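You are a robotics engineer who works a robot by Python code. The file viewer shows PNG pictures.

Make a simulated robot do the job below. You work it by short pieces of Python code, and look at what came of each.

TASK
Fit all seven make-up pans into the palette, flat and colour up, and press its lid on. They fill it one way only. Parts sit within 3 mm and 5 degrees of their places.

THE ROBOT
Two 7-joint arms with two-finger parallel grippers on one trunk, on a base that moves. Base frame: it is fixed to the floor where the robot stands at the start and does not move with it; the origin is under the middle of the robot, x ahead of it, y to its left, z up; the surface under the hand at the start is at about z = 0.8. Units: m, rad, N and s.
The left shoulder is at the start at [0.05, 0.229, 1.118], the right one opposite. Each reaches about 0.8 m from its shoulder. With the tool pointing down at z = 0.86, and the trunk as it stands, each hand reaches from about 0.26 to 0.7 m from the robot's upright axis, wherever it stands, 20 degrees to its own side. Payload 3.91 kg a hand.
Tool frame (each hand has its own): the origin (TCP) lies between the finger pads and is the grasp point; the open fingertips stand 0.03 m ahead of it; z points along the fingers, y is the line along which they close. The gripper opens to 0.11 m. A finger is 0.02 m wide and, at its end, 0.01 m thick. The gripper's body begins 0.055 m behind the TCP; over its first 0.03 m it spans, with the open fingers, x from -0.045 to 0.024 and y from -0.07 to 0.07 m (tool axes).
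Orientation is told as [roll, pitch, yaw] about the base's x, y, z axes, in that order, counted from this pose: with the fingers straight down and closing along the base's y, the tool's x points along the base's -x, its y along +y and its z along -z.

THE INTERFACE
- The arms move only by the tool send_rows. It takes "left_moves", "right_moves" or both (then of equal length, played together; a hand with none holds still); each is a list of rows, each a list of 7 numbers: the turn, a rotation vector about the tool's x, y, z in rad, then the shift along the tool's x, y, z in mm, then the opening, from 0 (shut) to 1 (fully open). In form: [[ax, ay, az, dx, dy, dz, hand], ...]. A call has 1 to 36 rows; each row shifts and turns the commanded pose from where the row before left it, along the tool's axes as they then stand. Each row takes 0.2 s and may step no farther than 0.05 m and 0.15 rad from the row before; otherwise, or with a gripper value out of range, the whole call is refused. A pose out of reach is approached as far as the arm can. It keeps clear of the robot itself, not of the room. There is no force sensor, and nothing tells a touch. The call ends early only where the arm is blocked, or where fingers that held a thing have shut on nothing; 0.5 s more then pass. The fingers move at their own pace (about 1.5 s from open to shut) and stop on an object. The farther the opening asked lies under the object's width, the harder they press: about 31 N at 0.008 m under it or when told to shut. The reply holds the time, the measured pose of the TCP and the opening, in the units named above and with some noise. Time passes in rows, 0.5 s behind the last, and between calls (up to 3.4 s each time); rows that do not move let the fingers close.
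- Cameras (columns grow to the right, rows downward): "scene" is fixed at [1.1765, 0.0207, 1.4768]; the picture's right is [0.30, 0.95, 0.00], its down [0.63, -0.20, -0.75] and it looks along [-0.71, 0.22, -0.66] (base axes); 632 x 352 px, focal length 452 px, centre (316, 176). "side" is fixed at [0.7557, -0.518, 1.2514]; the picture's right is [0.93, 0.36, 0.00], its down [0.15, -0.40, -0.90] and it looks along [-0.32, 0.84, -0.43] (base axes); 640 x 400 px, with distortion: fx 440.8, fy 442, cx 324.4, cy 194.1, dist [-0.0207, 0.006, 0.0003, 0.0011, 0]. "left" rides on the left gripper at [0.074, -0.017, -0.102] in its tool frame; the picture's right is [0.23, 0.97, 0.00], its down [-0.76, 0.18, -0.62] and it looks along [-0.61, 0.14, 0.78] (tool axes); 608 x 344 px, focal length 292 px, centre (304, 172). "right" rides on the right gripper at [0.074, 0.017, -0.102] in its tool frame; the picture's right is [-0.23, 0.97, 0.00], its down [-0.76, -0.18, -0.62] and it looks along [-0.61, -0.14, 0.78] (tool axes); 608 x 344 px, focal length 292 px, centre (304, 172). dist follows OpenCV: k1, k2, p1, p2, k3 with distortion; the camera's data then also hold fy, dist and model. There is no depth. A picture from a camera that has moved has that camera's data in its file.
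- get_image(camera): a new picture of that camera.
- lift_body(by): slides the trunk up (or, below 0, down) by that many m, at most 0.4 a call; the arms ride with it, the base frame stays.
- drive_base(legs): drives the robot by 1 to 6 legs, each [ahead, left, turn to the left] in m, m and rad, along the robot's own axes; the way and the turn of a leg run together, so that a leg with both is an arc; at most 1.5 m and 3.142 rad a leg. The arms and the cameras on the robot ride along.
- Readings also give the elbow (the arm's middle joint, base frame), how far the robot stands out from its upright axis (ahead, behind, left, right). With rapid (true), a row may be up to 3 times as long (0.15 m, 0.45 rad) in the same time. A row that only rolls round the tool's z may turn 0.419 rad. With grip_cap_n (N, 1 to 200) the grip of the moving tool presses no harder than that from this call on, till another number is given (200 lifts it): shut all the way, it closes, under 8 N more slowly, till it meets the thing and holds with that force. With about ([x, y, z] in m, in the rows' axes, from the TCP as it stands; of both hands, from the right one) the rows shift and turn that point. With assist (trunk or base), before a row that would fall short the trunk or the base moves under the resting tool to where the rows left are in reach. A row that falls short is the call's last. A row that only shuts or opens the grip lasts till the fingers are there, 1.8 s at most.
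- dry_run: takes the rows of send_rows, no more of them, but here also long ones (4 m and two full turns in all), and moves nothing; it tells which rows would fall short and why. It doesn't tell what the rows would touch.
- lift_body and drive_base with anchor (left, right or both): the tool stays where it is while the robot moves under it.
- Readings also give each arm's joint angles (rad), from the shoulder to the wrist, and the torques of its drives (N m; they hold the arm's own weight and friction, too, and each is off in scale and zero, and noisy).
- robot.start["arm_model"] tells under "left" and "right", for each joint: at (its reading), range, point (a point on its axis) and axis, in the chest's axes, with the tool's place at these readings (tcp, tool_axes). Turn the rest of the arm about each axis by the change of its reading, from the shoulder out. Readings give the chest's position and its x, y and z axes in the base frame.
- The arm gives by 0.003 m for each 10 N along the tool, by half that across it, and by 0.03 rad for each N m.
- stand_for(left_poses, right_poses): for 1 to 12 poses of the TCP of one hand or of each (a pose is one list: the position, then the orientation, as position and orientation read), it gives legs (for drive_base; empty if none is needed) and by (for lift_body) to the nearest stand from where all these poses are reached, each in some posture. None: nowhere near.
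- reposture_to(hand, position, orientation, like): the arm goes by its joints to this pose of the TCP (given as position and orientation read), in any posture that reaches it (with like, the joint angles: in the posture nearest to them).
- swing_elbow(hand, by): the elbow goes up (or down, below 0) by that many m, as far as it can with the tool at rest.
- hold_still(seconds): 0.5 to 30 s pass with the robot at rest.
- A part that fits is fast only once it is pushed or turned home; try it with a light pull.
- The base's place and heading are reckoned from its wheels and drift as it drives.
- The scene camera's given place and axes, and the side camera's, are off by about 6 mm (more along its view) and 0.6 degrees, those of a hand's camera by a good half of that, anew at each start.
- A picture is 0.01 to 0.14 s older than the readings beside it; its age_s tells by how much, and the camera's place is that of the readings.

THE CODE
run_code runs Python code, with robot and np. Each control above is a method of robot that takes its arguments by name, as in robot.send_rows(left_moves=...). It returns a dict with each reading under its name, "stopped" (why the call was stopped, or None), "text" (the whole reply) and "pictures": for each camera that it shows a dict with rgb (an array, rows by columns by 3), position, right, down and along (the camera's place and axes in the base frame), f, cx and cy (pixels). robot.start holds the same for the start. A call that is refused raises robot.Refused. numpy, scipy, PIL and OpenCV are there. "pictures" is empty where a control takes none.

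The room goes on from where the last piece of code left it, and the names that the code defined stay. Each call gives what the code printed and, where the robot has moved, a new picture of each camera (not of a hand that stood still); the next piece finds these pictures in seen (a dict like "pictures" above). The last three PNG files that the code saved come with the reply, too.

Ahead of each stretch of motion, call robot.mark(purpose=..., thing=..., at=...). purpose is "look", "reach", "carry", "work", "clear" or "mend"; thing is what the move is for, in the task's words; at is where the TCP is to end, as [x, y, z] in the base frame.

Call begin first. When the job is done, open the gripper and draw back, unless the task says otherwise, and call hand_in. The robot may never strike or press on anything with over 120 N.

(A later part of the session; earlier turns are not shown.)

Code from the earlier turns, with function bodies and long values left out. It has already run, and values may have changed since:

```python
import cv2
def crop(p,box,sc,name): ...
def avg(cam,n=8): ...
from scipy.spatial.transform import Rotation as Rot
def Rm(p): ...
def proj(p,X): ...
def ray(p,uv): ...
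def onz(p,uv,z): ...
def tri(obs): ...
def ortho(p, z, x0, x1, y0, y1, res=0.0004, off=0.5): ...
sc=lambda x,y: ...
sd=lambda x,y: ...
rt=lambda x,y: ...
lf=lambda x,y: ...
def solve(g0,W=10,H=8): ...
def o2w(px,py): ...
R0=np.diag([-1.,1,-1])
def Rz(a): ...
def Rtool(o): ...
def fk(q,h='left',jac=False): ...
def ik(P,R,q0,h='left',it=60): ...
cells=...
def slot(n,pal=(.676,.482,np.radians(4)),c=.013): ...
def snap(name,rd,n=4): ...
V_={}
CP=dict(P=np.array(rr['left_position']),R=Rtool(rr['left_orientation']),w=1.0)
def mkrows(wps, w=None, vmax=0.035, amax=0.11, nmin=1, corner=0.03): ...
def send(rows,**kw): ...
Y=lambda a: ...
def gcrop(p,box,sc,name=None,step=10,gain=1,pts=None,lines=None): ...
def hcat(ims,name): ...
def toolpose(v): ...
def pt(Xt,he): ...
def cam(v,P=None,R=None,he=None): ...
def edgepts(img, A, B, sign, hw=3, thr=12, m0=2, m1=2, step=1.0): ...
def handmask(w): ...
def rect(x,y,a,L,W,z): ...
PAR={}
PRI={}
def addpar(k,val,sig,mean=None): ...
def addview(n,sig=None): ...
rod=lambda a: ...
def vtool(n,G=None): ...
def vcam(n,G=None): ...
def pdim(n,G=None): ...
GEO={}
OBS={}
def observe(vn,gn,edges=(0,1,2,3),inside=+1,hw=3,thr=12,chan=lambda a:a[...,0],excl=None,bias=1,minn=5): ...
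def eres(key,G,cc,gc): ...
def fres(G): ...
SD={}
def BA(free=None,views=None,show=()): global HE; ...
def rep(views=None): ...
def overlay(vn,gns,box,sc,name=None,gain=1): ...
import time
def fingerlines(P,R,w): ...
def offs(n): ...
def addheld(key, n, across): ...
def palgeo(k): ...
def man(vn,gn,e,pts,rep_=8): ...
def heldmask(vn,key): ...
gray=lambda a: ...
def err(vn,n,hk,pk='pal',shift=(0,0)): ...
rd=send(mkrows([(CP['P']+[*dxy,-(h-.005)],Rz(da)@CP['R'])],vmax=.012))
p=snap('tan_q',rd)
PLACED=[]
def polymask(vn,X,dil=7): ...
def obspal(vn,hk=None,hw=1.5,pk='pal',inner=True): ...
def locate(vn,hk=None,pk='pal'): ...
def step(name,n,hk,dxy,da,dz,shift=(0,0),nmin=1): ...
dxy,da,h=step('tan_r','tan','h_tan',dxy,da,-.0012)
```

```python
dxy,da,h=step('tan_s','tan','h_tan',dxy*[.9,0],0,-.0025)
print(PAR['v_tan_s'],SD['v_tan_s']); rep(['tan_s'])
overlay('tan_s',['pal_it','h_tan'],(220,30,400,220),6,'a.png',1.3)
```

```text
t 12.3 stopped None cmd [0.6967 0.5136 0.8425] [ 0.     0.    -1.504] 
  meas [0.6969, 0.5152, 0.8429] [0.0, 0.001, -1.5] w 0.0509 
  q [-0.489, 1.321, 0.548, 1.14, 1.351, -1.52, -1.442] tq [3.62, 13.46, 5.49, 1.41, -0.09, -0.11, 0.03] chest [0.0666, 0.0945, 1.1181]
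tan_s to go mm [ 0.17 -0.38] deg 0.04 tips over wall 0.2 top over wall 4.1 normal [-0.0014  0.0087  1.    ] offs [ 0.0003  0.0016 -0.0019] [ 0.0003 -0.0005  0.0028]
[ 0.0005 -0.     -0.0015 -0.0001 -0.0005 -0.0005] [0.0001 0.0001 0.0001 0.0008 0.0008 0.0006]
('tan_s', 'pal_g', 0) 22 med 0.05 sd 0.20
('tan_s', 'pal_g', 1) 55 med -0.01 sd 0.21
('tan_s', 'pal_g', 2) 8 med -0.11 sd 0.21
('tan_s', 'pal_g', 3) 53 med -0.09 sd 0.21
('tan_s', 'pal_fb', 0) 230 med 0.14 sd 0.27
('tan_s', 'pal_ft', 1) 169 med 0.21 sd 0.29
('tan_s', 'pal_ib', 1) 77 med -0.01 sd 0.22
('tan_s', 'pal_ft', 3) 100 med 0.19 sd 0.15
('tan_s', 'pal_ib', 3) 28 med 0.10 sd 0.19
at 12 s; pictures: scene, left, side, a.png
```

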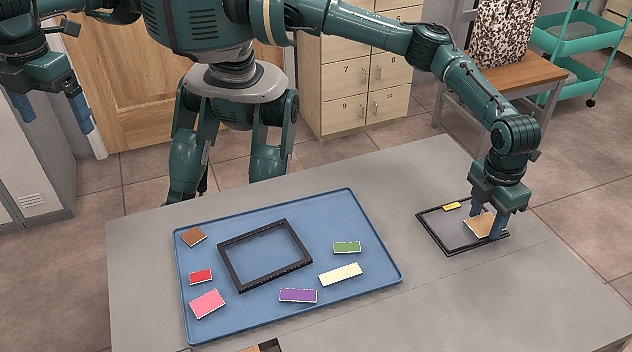

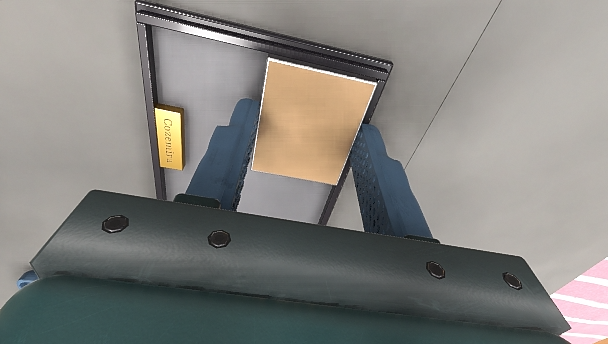

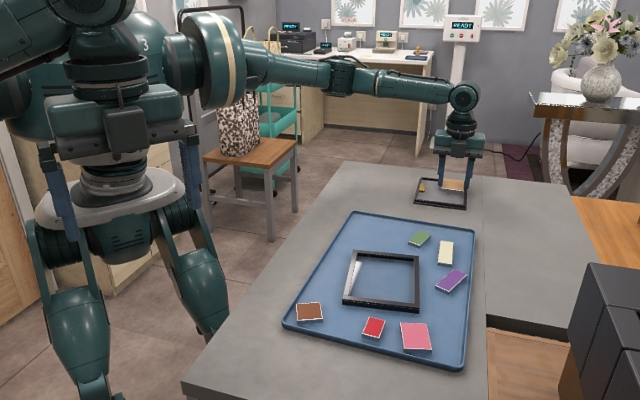

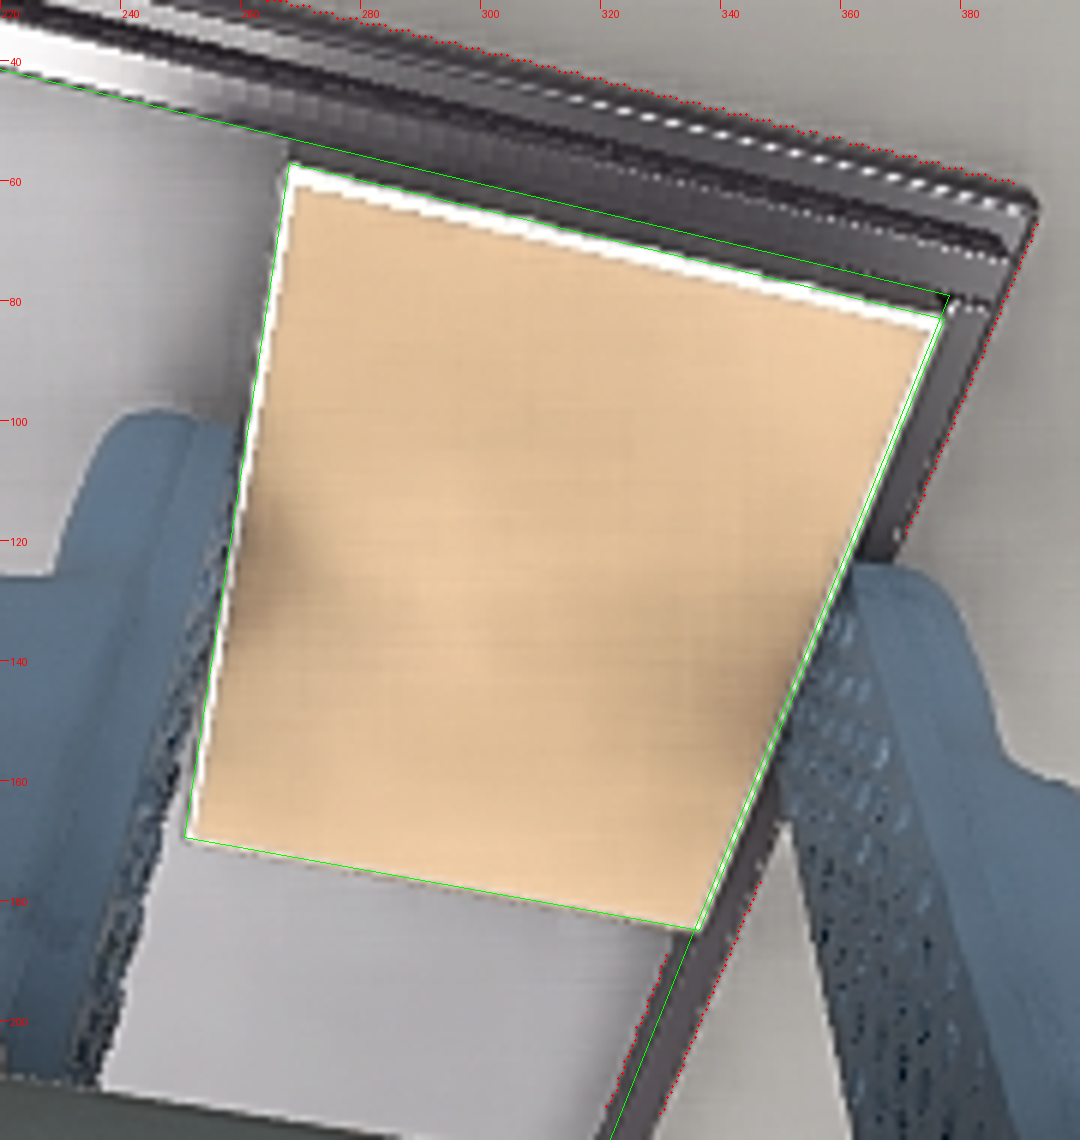

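```python
def release(n,w,up=.03):
    robot.mark(purpose='clear',thing=n+' make-up pan',at=[*map(float,CP['P']+[0,0,up])])
    rows=[[0,0,0,0,0,0,w],[0,0,0,0,0,0,w]]+mkrows([(CP['P']+[0,0,up],CP['R'])],w=w,vmax=.025)
    rd=send(rows); snap(n+'_u',rd); addview(n+'_u')
def addplaced(n,pk='pal'):
    a,b,e,f=cells[n]; addpar('p_'+n,[0,0,0],[.002,.002,.02])
    def g(G,vn,n=n):
        pl=G[pk]; c=slot(n,pl,G['cell'][0])+Rz(pl[2])[:2,:2]@G['p_'+n][:2]
        return rect(*c,pl[2]+G['p_'+n][2],(f-e)*G['cell'][0]-G['cell'][1],(b-a)*G['cell'][0]-G['cell'][1],G['pz'][0]+G['proud'][0])
    GEO['p_'+n]=g
    if n not in PLACED: PLACED.append(n)
addpar('proud',[.001],[.002])
release('tan',.53); addplaced('tan')
for hw in(4,1.5):
    obspal('tan_u',None,hw,inner=hw<2); observe('tan_u','p_tan',hw=min(hw,2.5)); BA(['v_tan_u','p_tan','proud'],['tan_u'])
t0=time.time();print(BA(show=['he','fin','cell','ztray','bias','pal','pdim','pz','gold','h_tan','p_tan','proud','v_tan_s','v_tan_u']),time.time()-t0); rep(['tan_u'])
overlay('tan_u',[],(140,0,400,240),5,'a.png',1.0)
```

```text
t 14.1 stopped None cmd [0.6967 0.5136 0.8725] [ 0.     0.    -1.504] 
  meas [0.6963, 0.513, 0.8713] [0.001, 0.0, -1.506] w 0.0589 
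  q [-0.511, 1.318, 0.668, 1.176, 1.312, -1.614, -1.438] tq [3.65, 13.22, 5.17, 1.53, -0.04, -0.05, 0.0] chest [0.0665, 0.0945, 1.1181]
he [ 2.33 -2.78 -2.52  3.09 -1.53  1.76] +- [0.45 0.22 0.74 1.18 1.08 0.89]
fin [ 9.59  2.01 30.02] +- [0.1 0.5 0.2]
cell [12.85  0.5 ] +- [0.06 0.26]
ztray [811.45] +- [0.75]
bias [211.35] +- [50.57]
pal [673.36 481.72  71.3 ] +- [0.23 0.38 1.11]
pdim [104.18 130.07   3.81   2.63] +- [0.19 0.29 0.08 0.08]
pz [810.96   5.41   5.11  11.19] +- [0.68 0.18 0.2  0.28]
gold [-45.38   6.76  12.25  37.78   0.45] +- [0.11 0.17 0.09 0.15 0.27]
h_tan [ 1.01  0.02 26.13 -0.27 -9.78 -0.26] +- [0.42 0.15 0.77 3.72 4.74 2.78]
p_tan [-0.24  0.22 -1.25] +- [0.14 0.31 3.17]
proud [0.78] +- [0.48]
v_tan_s [ 0.07 -0.17 -0.7  -0.05 -0.21 -0.4 ] +- [0.18 0.19 0.19 0.77 0.78 0.67]
v_tan_u [ 0.02  0.47 -0.21 -0.18 -0.29 -0.42] +- [0.19 0.19 0.21 0.76 0.78 0.69]
166.952456330156 5.016869783401489
('tan_u', 'pal_g', 0) 18 med 0.11 sd 0.19
('tan_u', 'pal_g', 1) 51 med -0.02 sd 0.23
('tan_u', 'pal_g', 3) 26 med -0.24 sd 0.05
('tan_u', 'pal_fb', 0) 155 med -0.05 sd 0.21
('tan_u', 'pal_ft', 1) 159 med 0.04 sd 0.19
('tan_u', 'pal_ib', 1) 70 med -0.18 sd 0.38
('tan_u', 'pal_ib', 2) 76 med 0.19 sd 0.19
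('tan_u', 'pal_ft', 3) 163 med 0.21 sd 0.27
('tan_u', 'pal_ib', 3) 57 med 0.15 sd 0.20
('tan_u', 'p_tan', 0) 91 med -0.06 sd 0.20
('tan_u', 'p_tan', 1) 99 med 0.06 sd 0.21
('tan_u', 'p_tan', 2) 72 med -0.08 sd 0.23
('tan_u', 'p_tan', 3) 96 med 0.06 sd 0.13
at 14 s; pictures: scene, left, side, a.png
```

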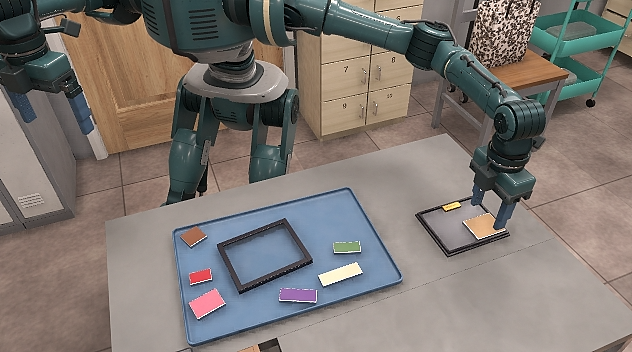

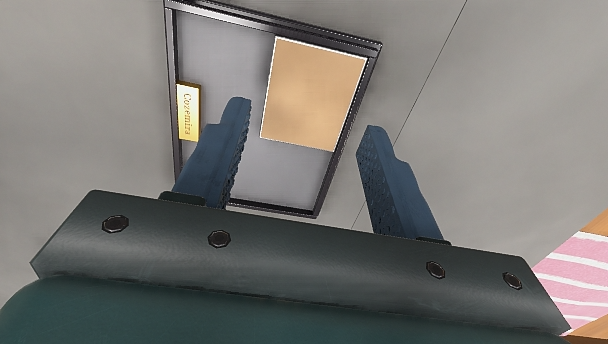

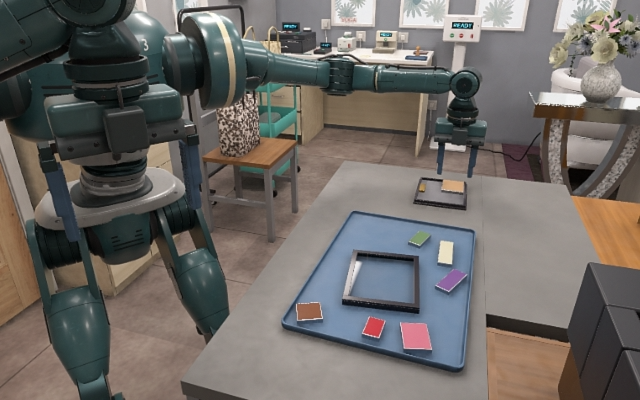

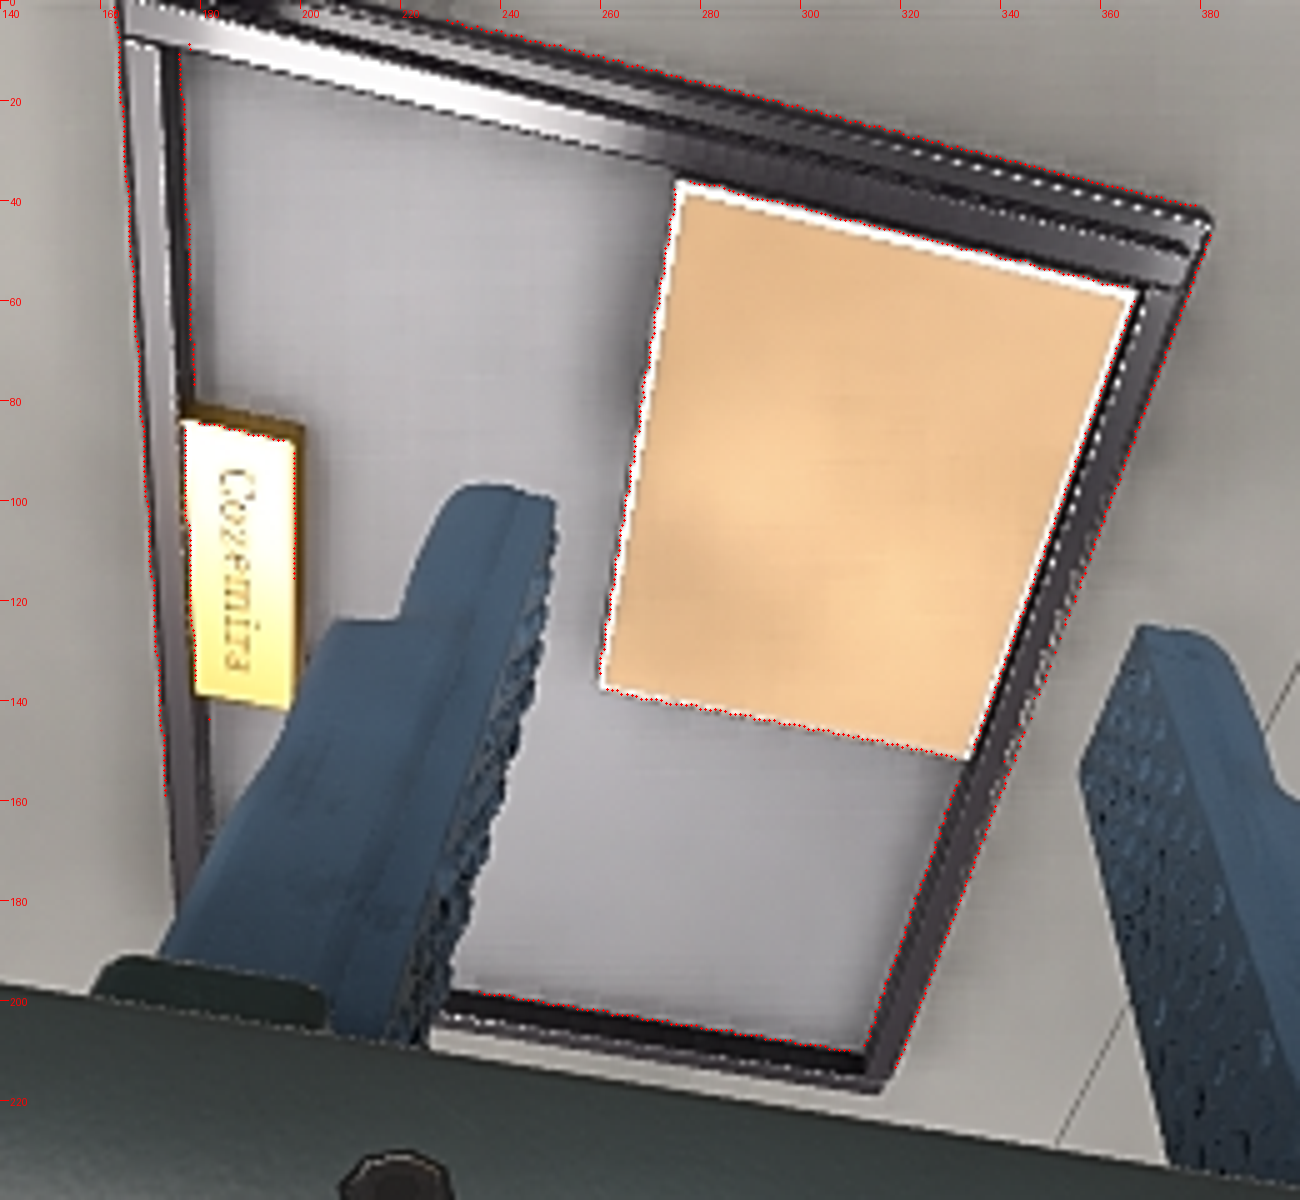

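```python
def nearyaw(a,ref,per=180): return (a-ref+per/2)%per-per/2+ref
def hover(n,across,ref,clear=.012,z=.862,others=()):
    x,y,a=PAR['t_'+n]; ya=nearyaw(np.degrees(a)+(0 if across==1 else 90),ref); w=(pdim(n)[across]+clear)/.11
    rows=mkrows([([*CP['P'][:2]*.85+.15*np.array([x,y]),.895],Rot.from_rotvec(.15*Rot.from_matrix(Y(ya)@CP['R'].T).as_rotvec()).as_matrix()@CP['R']),([x,y,.895],Y(ya)),([x,y,z],Y(ya))],w=w,corner=.04,vmax=.04,amax=.13)
    txt=robot.dry_run(left_moves=rows)['text']; print(ya,len(rows),txt); assert 'every row' in txt
    robot.mark(purpose='reach',thing=n+' make-up pan',at=[float(x),float(y),.838])
    rd=send(rows); vn=n+'_h'; snap(vn,rd); addview(vn)
    for hw in(6,2):
        for m in (n,*others): observe(vn,'t_'+m,hw=hw)
        BA(['v_'+vn]+['t_'+m for m in (n,*others)],[vn,'v0','scene','side'])
    BA(show=['he','cell','ztray','pz','t_'+n,'v_'+vn]); print(offs(vn)); rep([vn])
    overlay(vn,['t_'+m for m in (n,*others)],(100,0,500,240),3,'a.png')
hover('cream',1,-86,others=('green','purple'))
```

```text
-85.86216581319592 12 every row is in reach
t 16.9 stopped None cmd [0.7182 0.2078 0.862 ] [ 0.      0.     -1.4986] 
  meas [0.7178, 0.2069, 0.8617] [-0.001, -0.002, -1.496] w 0.0372 
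  q [-1.028, 2.128, 0.508, 1.426, 1.984, -1.059, -0.738] tq [11.96, 4.77, 4.79, -2.08, -0.09, 0.03, 0.0] chest [0.0666, 0.0946, 1.1176]
he [ 2.25 -2.6  -2.23  3.42 -0.72  1.92] +- [0.4  0.22 0.68 1.09 1.03 0.82]
cell [12.95  1.29] +- [0.04 0.15]
ztray [811.26] +- [0.66]
pz [810.83   5.56   5.04  11.43] +- [0.65 0.18 0.2  0.27]
t_cream [  718.03   207.88 -1490.25] +- [0.33 0.33 3.3 ]
v_cream_h [ 0.35 -0.36  0.93 -0.15  0.03 -0.17] +- [0.28 0.27 0.26 0.79 0.79 0.76]
(array([-0.0002, -0.0001, -0.    ]), array([-0.0031,  0.0015,  0.0031]))
('cream_h', 't_cream', 0) 119 med 0.17 sd 0.46
('cream_h', 't_cream', 1) 46 med 0.12 sd 0.25
('cream_h', 't_cream', 2) 121 med 0.16 sd 0.21
('cream_h', 't_cream', 3) 34 med 0.20 sd 0.18
('cream_h', 't_green', 0) 81 med 0.31 sd 0.39
('cream_h', 't_green', 2) 51 med 0.14 sd 0.17
('cream_h', 't_green', 3) 49 med 0.01 sd 0.16
('cream_h', 't_purple', 0) 25 med -0.07 sd 0.14
('cream_h', 't_purple', 1) 28 med -0.04 sd 0.12
('cream_h', 't_purple', 2) 42 med 0.02 sd 0.08
at 17 s; pictures: scene, left, side, a.png
```

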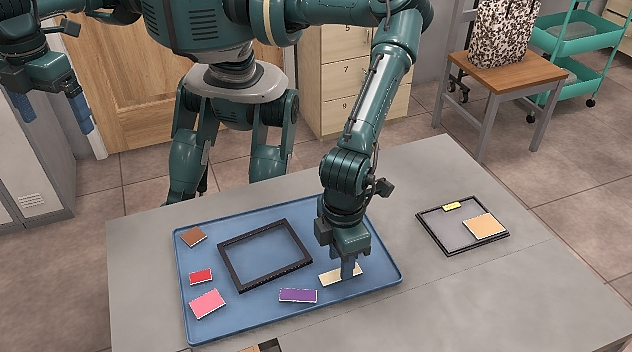

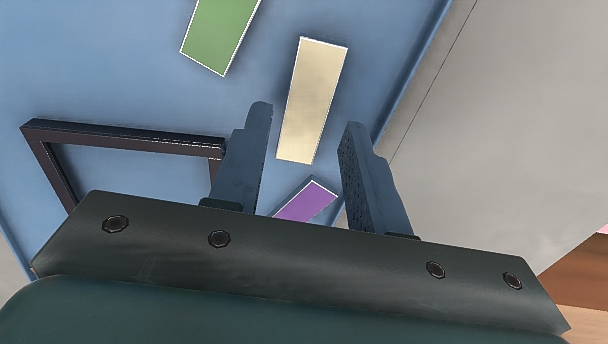

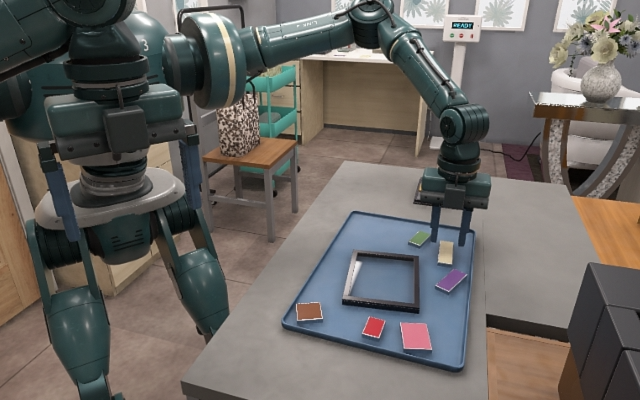

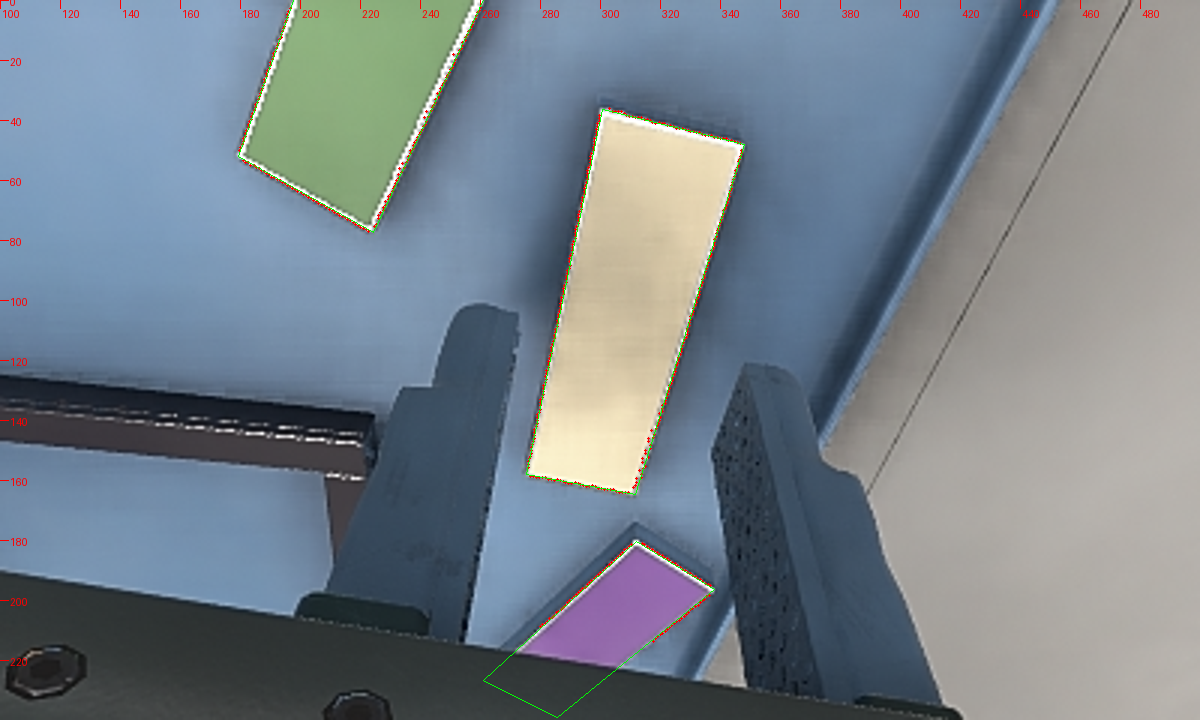

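```python
def grip(n,across,depth=.0036):
    dP,dR=offs(n+'_h'); x,y,a=PAR['t_'+n]; cur=np.degrees(Rot.from_matrix(CP['R']@R0).as_euler('xyz')[2])
    ya=nearyaw(np.degrees(a-dR[2]),cur,90); tg=np.array([x,y,PAR['ztray'][0]+.03-depth])-dP*[.7,.7,.5]
    rows=mkrows([(tg,Y(ya))],vmax=.02)+[[0,0,0,0,0,0,CP['w']],[0,0,0,0,0,0,0]]
    rd=send(rows,grip_cap_n=15); vn=n+'_g'; snap(vn,rd); addview(vn); addheld('h_'+n,n,across)
    P,R=vtool(vn); m,sg=PRI['h_'+n]; m[2]=P[2]-PAR['ztray'][0]; sg[2]=.0008; sg[4]=.004; PAR['h_'+n]=m.copy()
    for hw in(5,2): observe(vn,'h_'+n,hw=hw); BA(['h_'+n],[vn],show=['h_'+n])
    rep([vn]); overlay(vn,['h_'+n],(200,30,420,210),5,'a.png')
grip('cream',1)
gcrop(V_['cream_h'],(10,105,130,215),10,'b.png',gain=1.7)
gcrop(V_['cream_g'],(0,130,240,230),6,'c.png',gain=1.7)
```

```text
t 19.1 stopped None cmd [0.7182 0.208  0.8377] [ 0.      0.     -1.4934] 
  meas [0.718, 0.2084, 0.8379] [-0.004, -0.004, -1.494] w 0.0245 
  q [-1.058, 2.178, 0.429, 1.408, 2.053, -0.962, -0.768] tq [12.45, 4.52, 4.22, -2.23, -0.08, -0.03, 0.03] chest [0.066, 0.0942, 1.1175]
h_cream [-1.2   0.02 27.25  0.59  1.17  3.28] +- [0.15 0.11 0.31 3.94 3.36 3.19]
h_cream [-1.2   0.01 27.25  0.64  1.2   4.04] +- [0.15 0.11 0.31 3.94 3.36 3.23]
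('cream_g', 'h_cream', 0) 77 med 0.15 sd 0.50
('cream_g', 'h_cream', 1) 25 med 0.03 sd 0.20
('cream_g', 'h_cream', 2) 48 med 0.11 sd 0.28
('cream_g', 'h_cream', 3) 52 med 0.04 sd 0.20
at 19 s; pictures: scene, left, side, a.png, b.png, c.png
```

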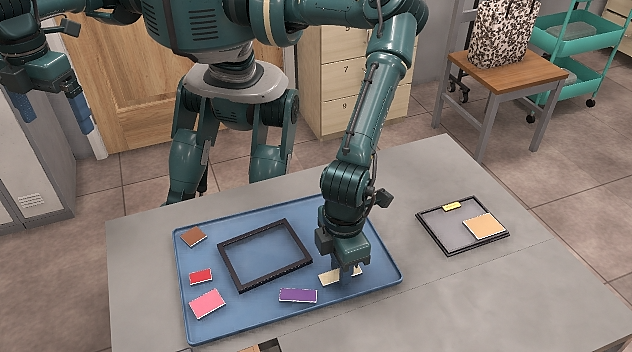

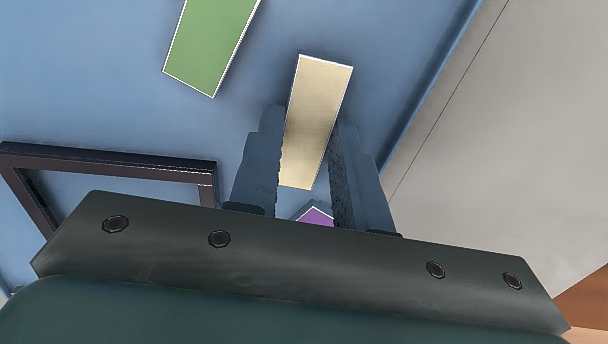

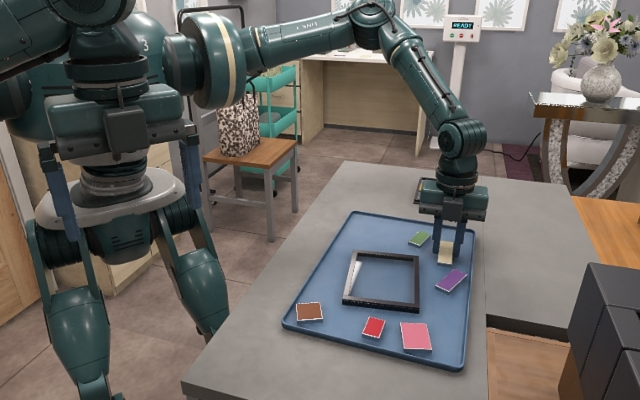

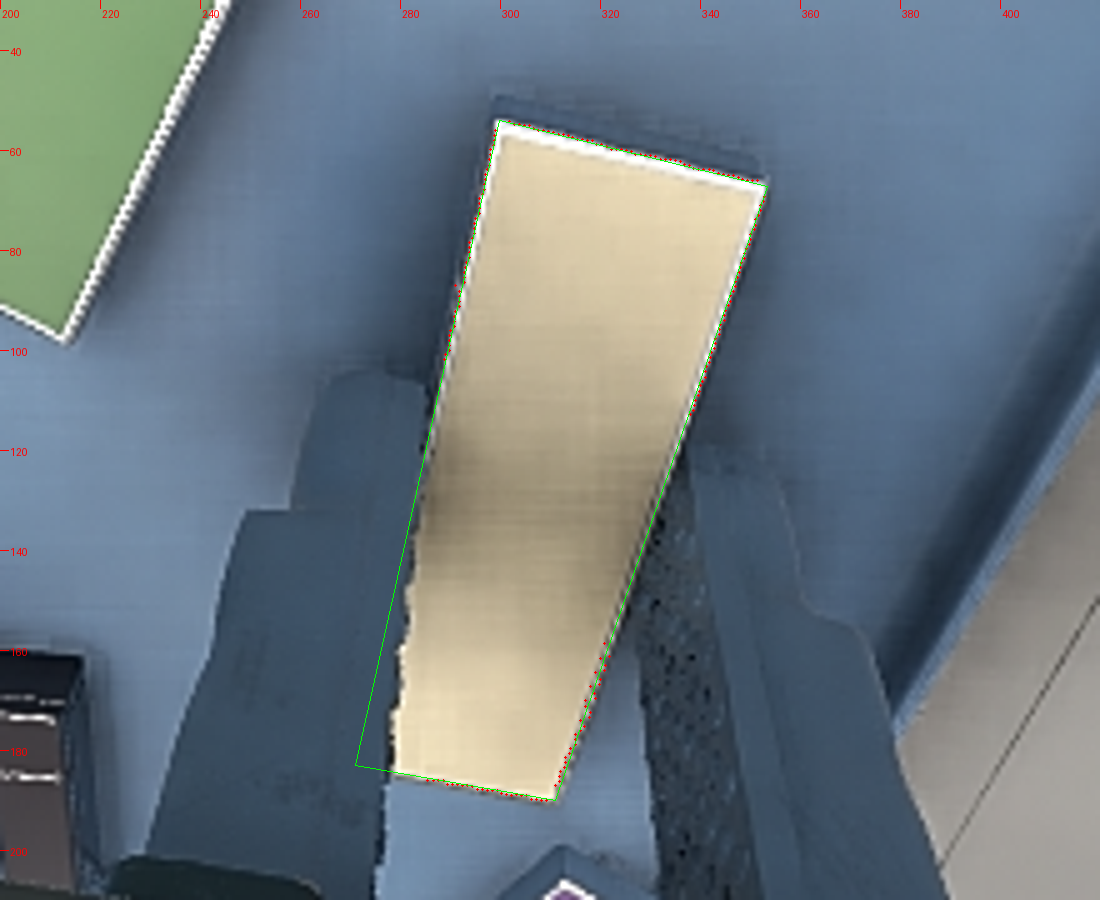

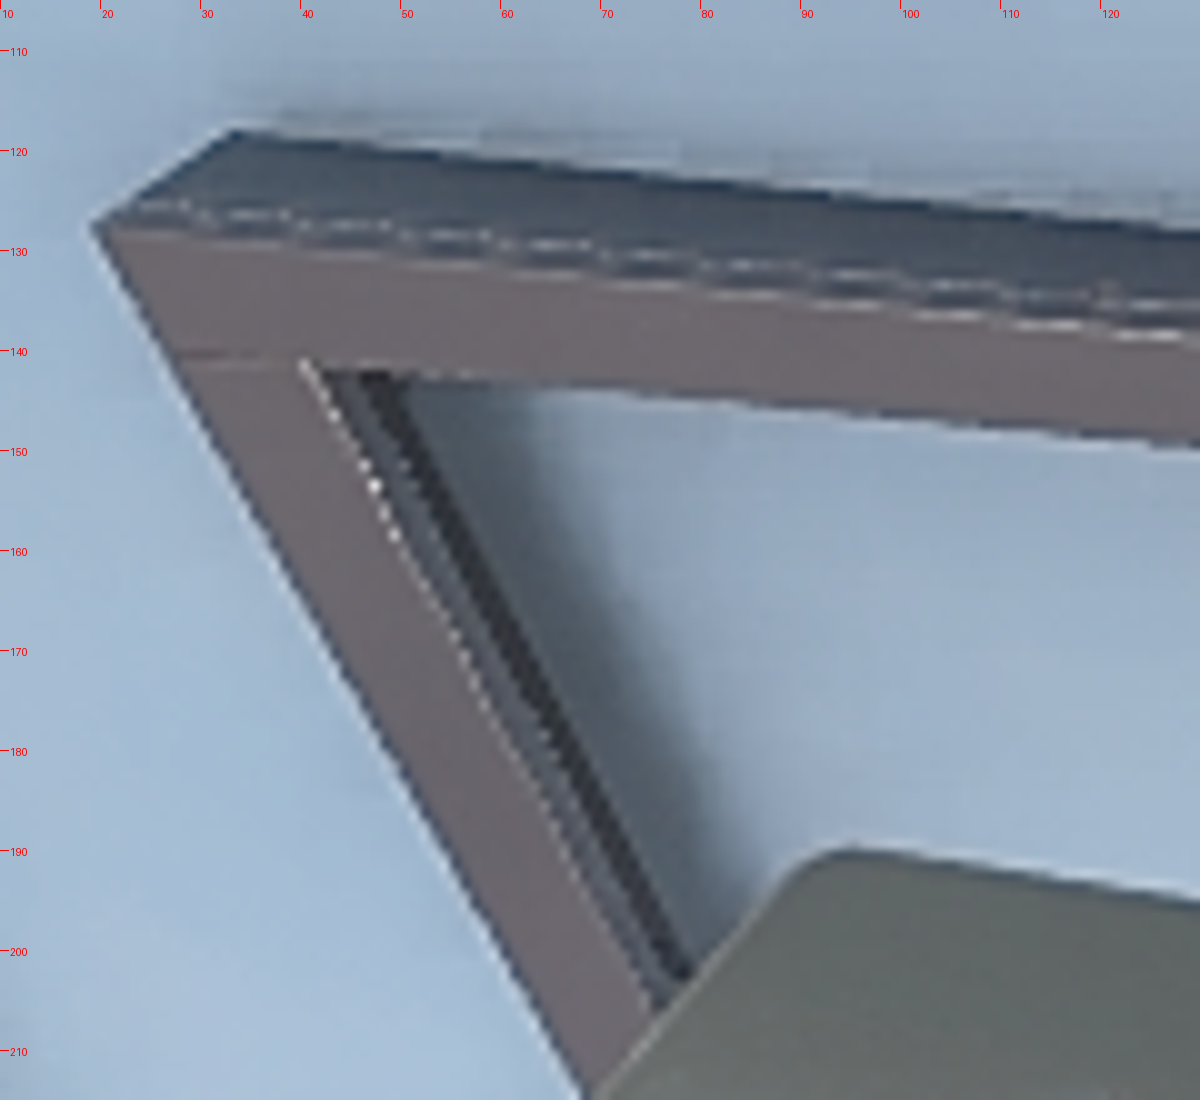

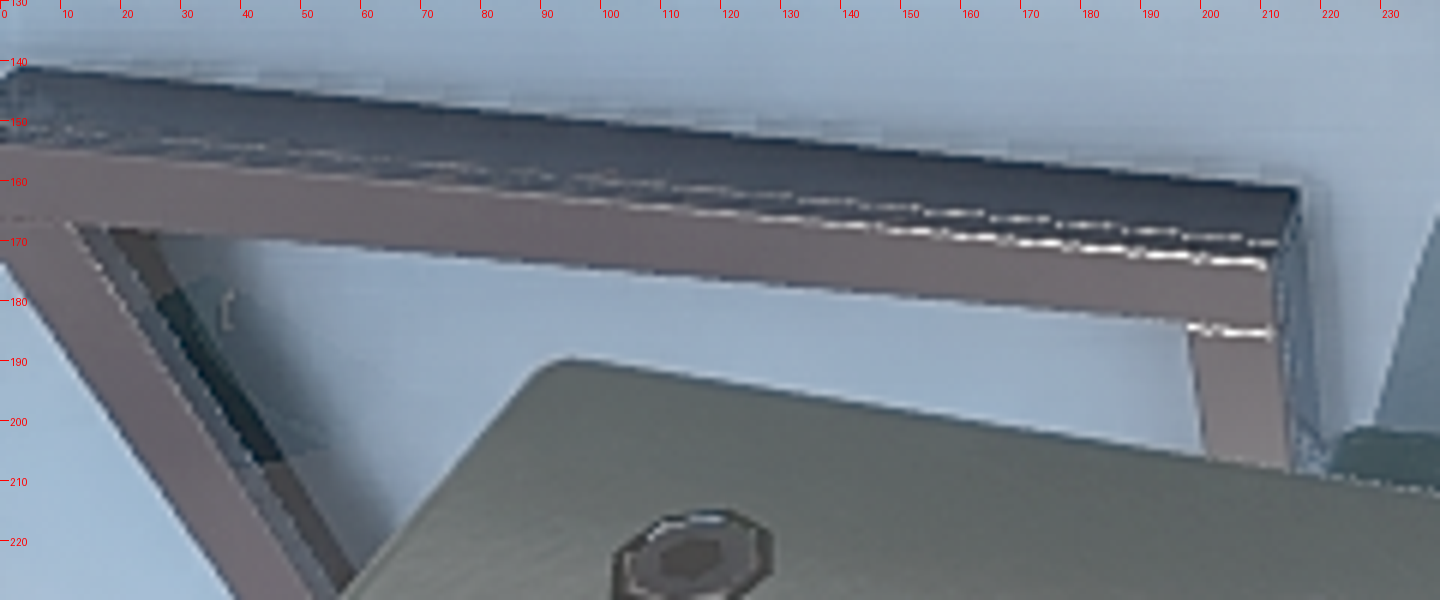

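```python
def carry(n,ref,over=.010,shift=(0,0),pre=(0,0)):
    pl=PAR['pal']; hk='h_'+n; ya=nearyaw(np.degrees(pl[2]+PAR[hk][5]),ref,90); R=Y(ya)
    t=slot(n,pl,PAR['cell'][0])-(R@PAR[hk][:3])[:2]+np.array(pre)/1000
    rows=mkrows([([*CP['P'][:2],.89],CP['R']),([*t,.89],R),([*t,PAR['pz'][0]+.03+over],R)],corner=.04,amax=.12)
    txt=robot.dry_run(left_moves=rows)['text']; print(ya,len(rows),txt); assert 'every row' in txt
    robot.mark(purpose='carry',thing=n+' make-up pan',at=[*map(float,t),.842])
    rd=send(rows+[[0,0,0,0,0,0,0.]]); vn=n+'_p'; snap(vn,rd); addview(vn); locate(vn,hk)
    obsplaced(vn,hk)
    BA(show=['he','cell','pal','pdim','pz','proud',hk,'v_'+vn]); rep([vn])
    overlay(vn,['pal_it',hk],(120,0,520,240),4,'a.png')
    return err(vn,n,hk,shift=shift)
def obsplaced(vn,hk=None,hw=1.2):
    ex=heldmask(vn,hk) if hk else None
    for m in PLACED: observe(vn,'p_'+m,hw=hw,excl=ex,thr=25,chan=gray)
dxy,da,h=carry('cream',4)
```

```text
4.292652576342633 18 every row is in reach
t 23.4 stopped None cmd [0.6629 0.429  0.8508] [0.     0.     0.0749] 
  meas [0.662, 0.4278, 0.8515] [0.001, -0.001, 0.075] w 0.0245 
  q [0.033, 1.888, -0.686, 1.545, 1.977, -0.967, 0.408] tq [4.68, 13.89, 4.83, -2.06, -0.09, 0.05, 0.04] chest [0.0651, 0.0943, 1.1186]
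he [ 1.98 -2.39 -1.58  4.4   0.06  2.18] +- [0.29 0.18 0.48 0.92 0.94 0.78]
cell [12.95  1.38] +- [0.03 0.13]
pal [673.49 480.9   71.22] +- [0.2  0.23 1.02]
pdim [104.12 130.51   3.84   2.62] +- [0.17 0.22 0.08 0.08]
pz [810.48   5.9    5.19  11.33] +- [0.45 0.14 0.18 0.26]
proud [1.32] +- [0.15]
h_cream [-1.47  0.09 27.54  0.66  1.87  3.98] +- [0.26 0.14 0.48 3.94 3.5  3.33]
v_cream_p [ 0.09  0.94 -0.29 -0.02  0.17 -0.57] +- [0.21 0.28 0.21 0.76 0.76 0.7 ]
('cream_p', 'pal_g', 0) 21 med 0.18 sd 0.16
('cream_p', 'pal_g', 1) 66 med 0.05 sd 0.19
('cream_p', 'pal_g', 2) 21 med 0.06 sd 0.12
('cream_p', 'pal_g', 3) 63 med 0.01 sd 0.22
('cream_p', 'pal_ot', 0) 169 med 0.16 sd 0.10
('cream_p', 'pal_ib', 0) 84 med 0.05 sd 0.07
('cream_p', 'pal_fb', 1) 248 med -0.07 sd 0.29
('cream_p', 'pal_ft', 2) 75 med 0.16 sd 0.35
('cream_p', 'pal_ib', 3) 40 med -0.04 sd 0.18
('cream_p', 'p_tan', 0) 37 med -0.07 sd 0.06
('cream_p', 'p_tan', 1) 92 med -0.09 sd 0.19
cream_p to go mm [ 0.63 -0.85] deg 0.04 tips over wall 9.3 top over wall 11.8 normal [ 0.0003 -0.0003  1.    ] offs [-0.0008 -0.     -0.001 ] [ 0.0011 -0.0015 -0.0004]
at 23 s; pictures: scene, left, side, a.png
```

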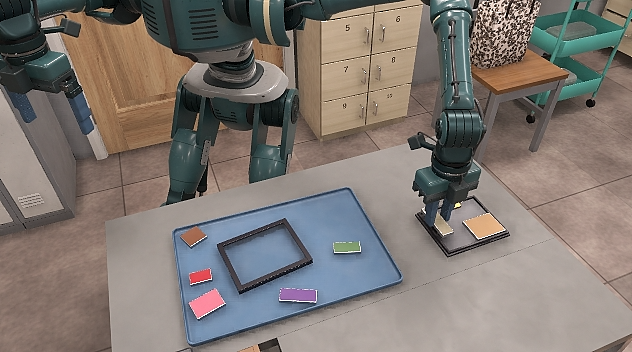

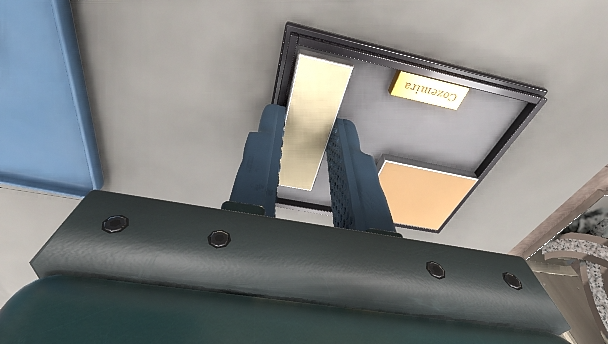

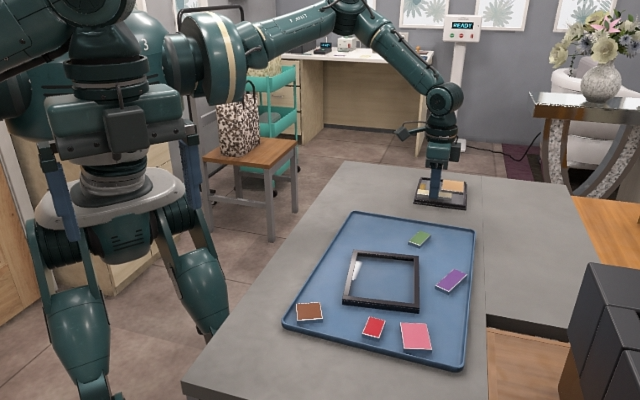

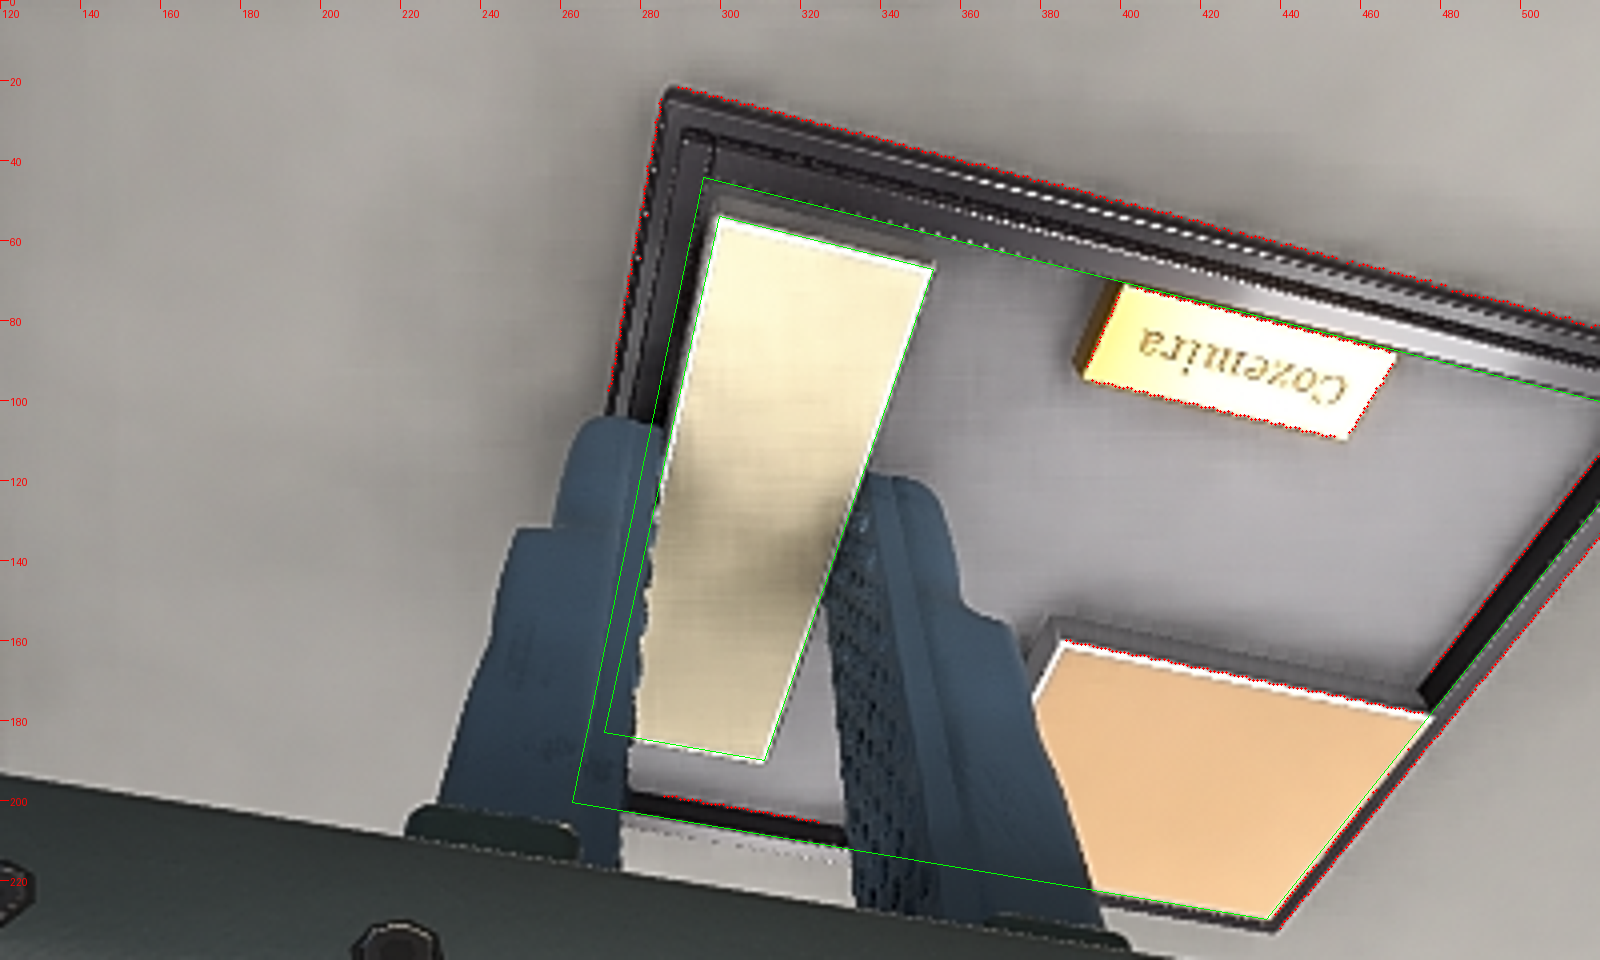

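```python
def lower(n,dxy,da,h,hend,shift=(0,0),tol=.0006):
    hk='h_'+n; prot=.007-(.03-PAR[hk][2])
    dxy,da,h=step(n+'_q',n,hk,dxy,da,-(h-prot-hend-.0005),shift,nmin=2)
    if np.abs(dxy).max()>tol or abs(da)>.01: print('NOT ALIGNED'); return dxy,da,h
    r_=step(n+'_s',n,hk,dxy*.6,0,-(h-hend),shift,nmin=2)
    overlay(n+'_s',[hk],(200,20,440,220),5,'a.png',1.2); return r_
dxy,da,h=lower('cream',dxy,da,h,.0005)
```

```text
t 24.2 stopped None cmd [0.6635 0.4281 0.847 ] [0.     0.     0.0757] 
  meas [0.6637, 0.4263, 0.8464] [0.001, 0.001, 0.073] w 0.0245 
  q [0.002, 1.883, -0.661, 1.534, 1.981, -0.962, 0.407] tq [5.79, 14.36, 4.34, -2.31, 0.08, -0.01, -0.03] chest [0.0651, 0.0941, 1.1182]
cream_q to go mm [-0.83  0.53] deg 0.15 tips over wall 5.3 top over wall 7.8 normal [ 0.0023 -0.0003  1.    ] offs [ 0.0001 -0.0006 -0.0013] [ 0.0011  0.0005 -0.003 ]
NOT ALIGNED
at 24 s; pictures: scene, left, side
```

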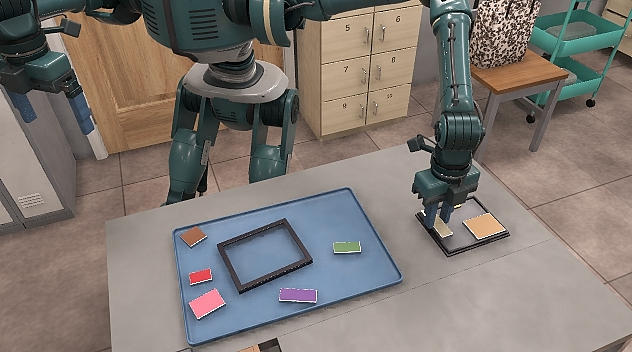

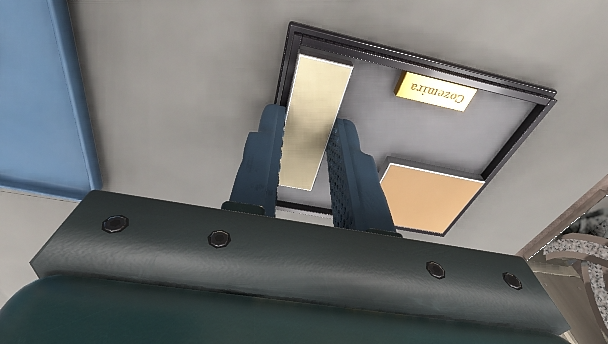

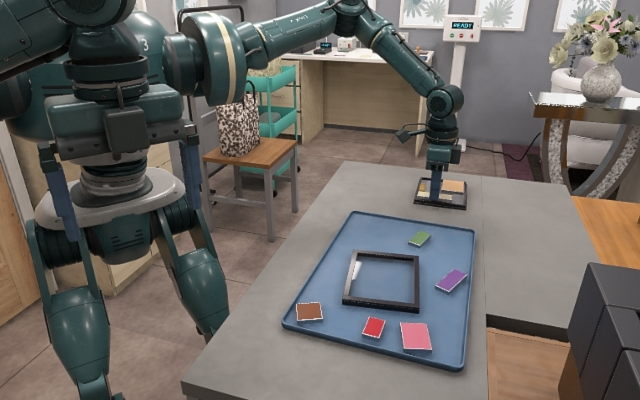

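```python
dxy,da,h=step('cream_s','cream','h_cream',dxy*[.9,.7],da*.5,-(h-.0007),nmin=2)
overlay('cream_s',['h_cream'],(200,20,440,220),5,'a.png',1.2)
```

```text
t 24.9 stopped None cmd [0.6628 0.4285 0.8424] [0.     0.     0.0769] 
  meas [0.6627, 0.4281, 0.842] [-0.001, -0.001, 0.075] w 0.0245 
  q [0.002, 1.874, -0.668, 1.532, 1.976, -0.953, 0.407] tq [4.8, 13.47, 4.87, -2.44, -0.07, -0.1, -0.05] chest [0.0651, 0.0942, 1.1182]
cream_s to go mm [-0.06 -0.56] deg 0.01 tips over wall 0.7 top over wall 3.2 normal [0.0003 0.0002 1.    ] offs [ 0.      0.0002 -0.0012] [ 0.0006 -0.0015 -0.0019]
at 25 s; pictures: scene, left, side, a.png
```

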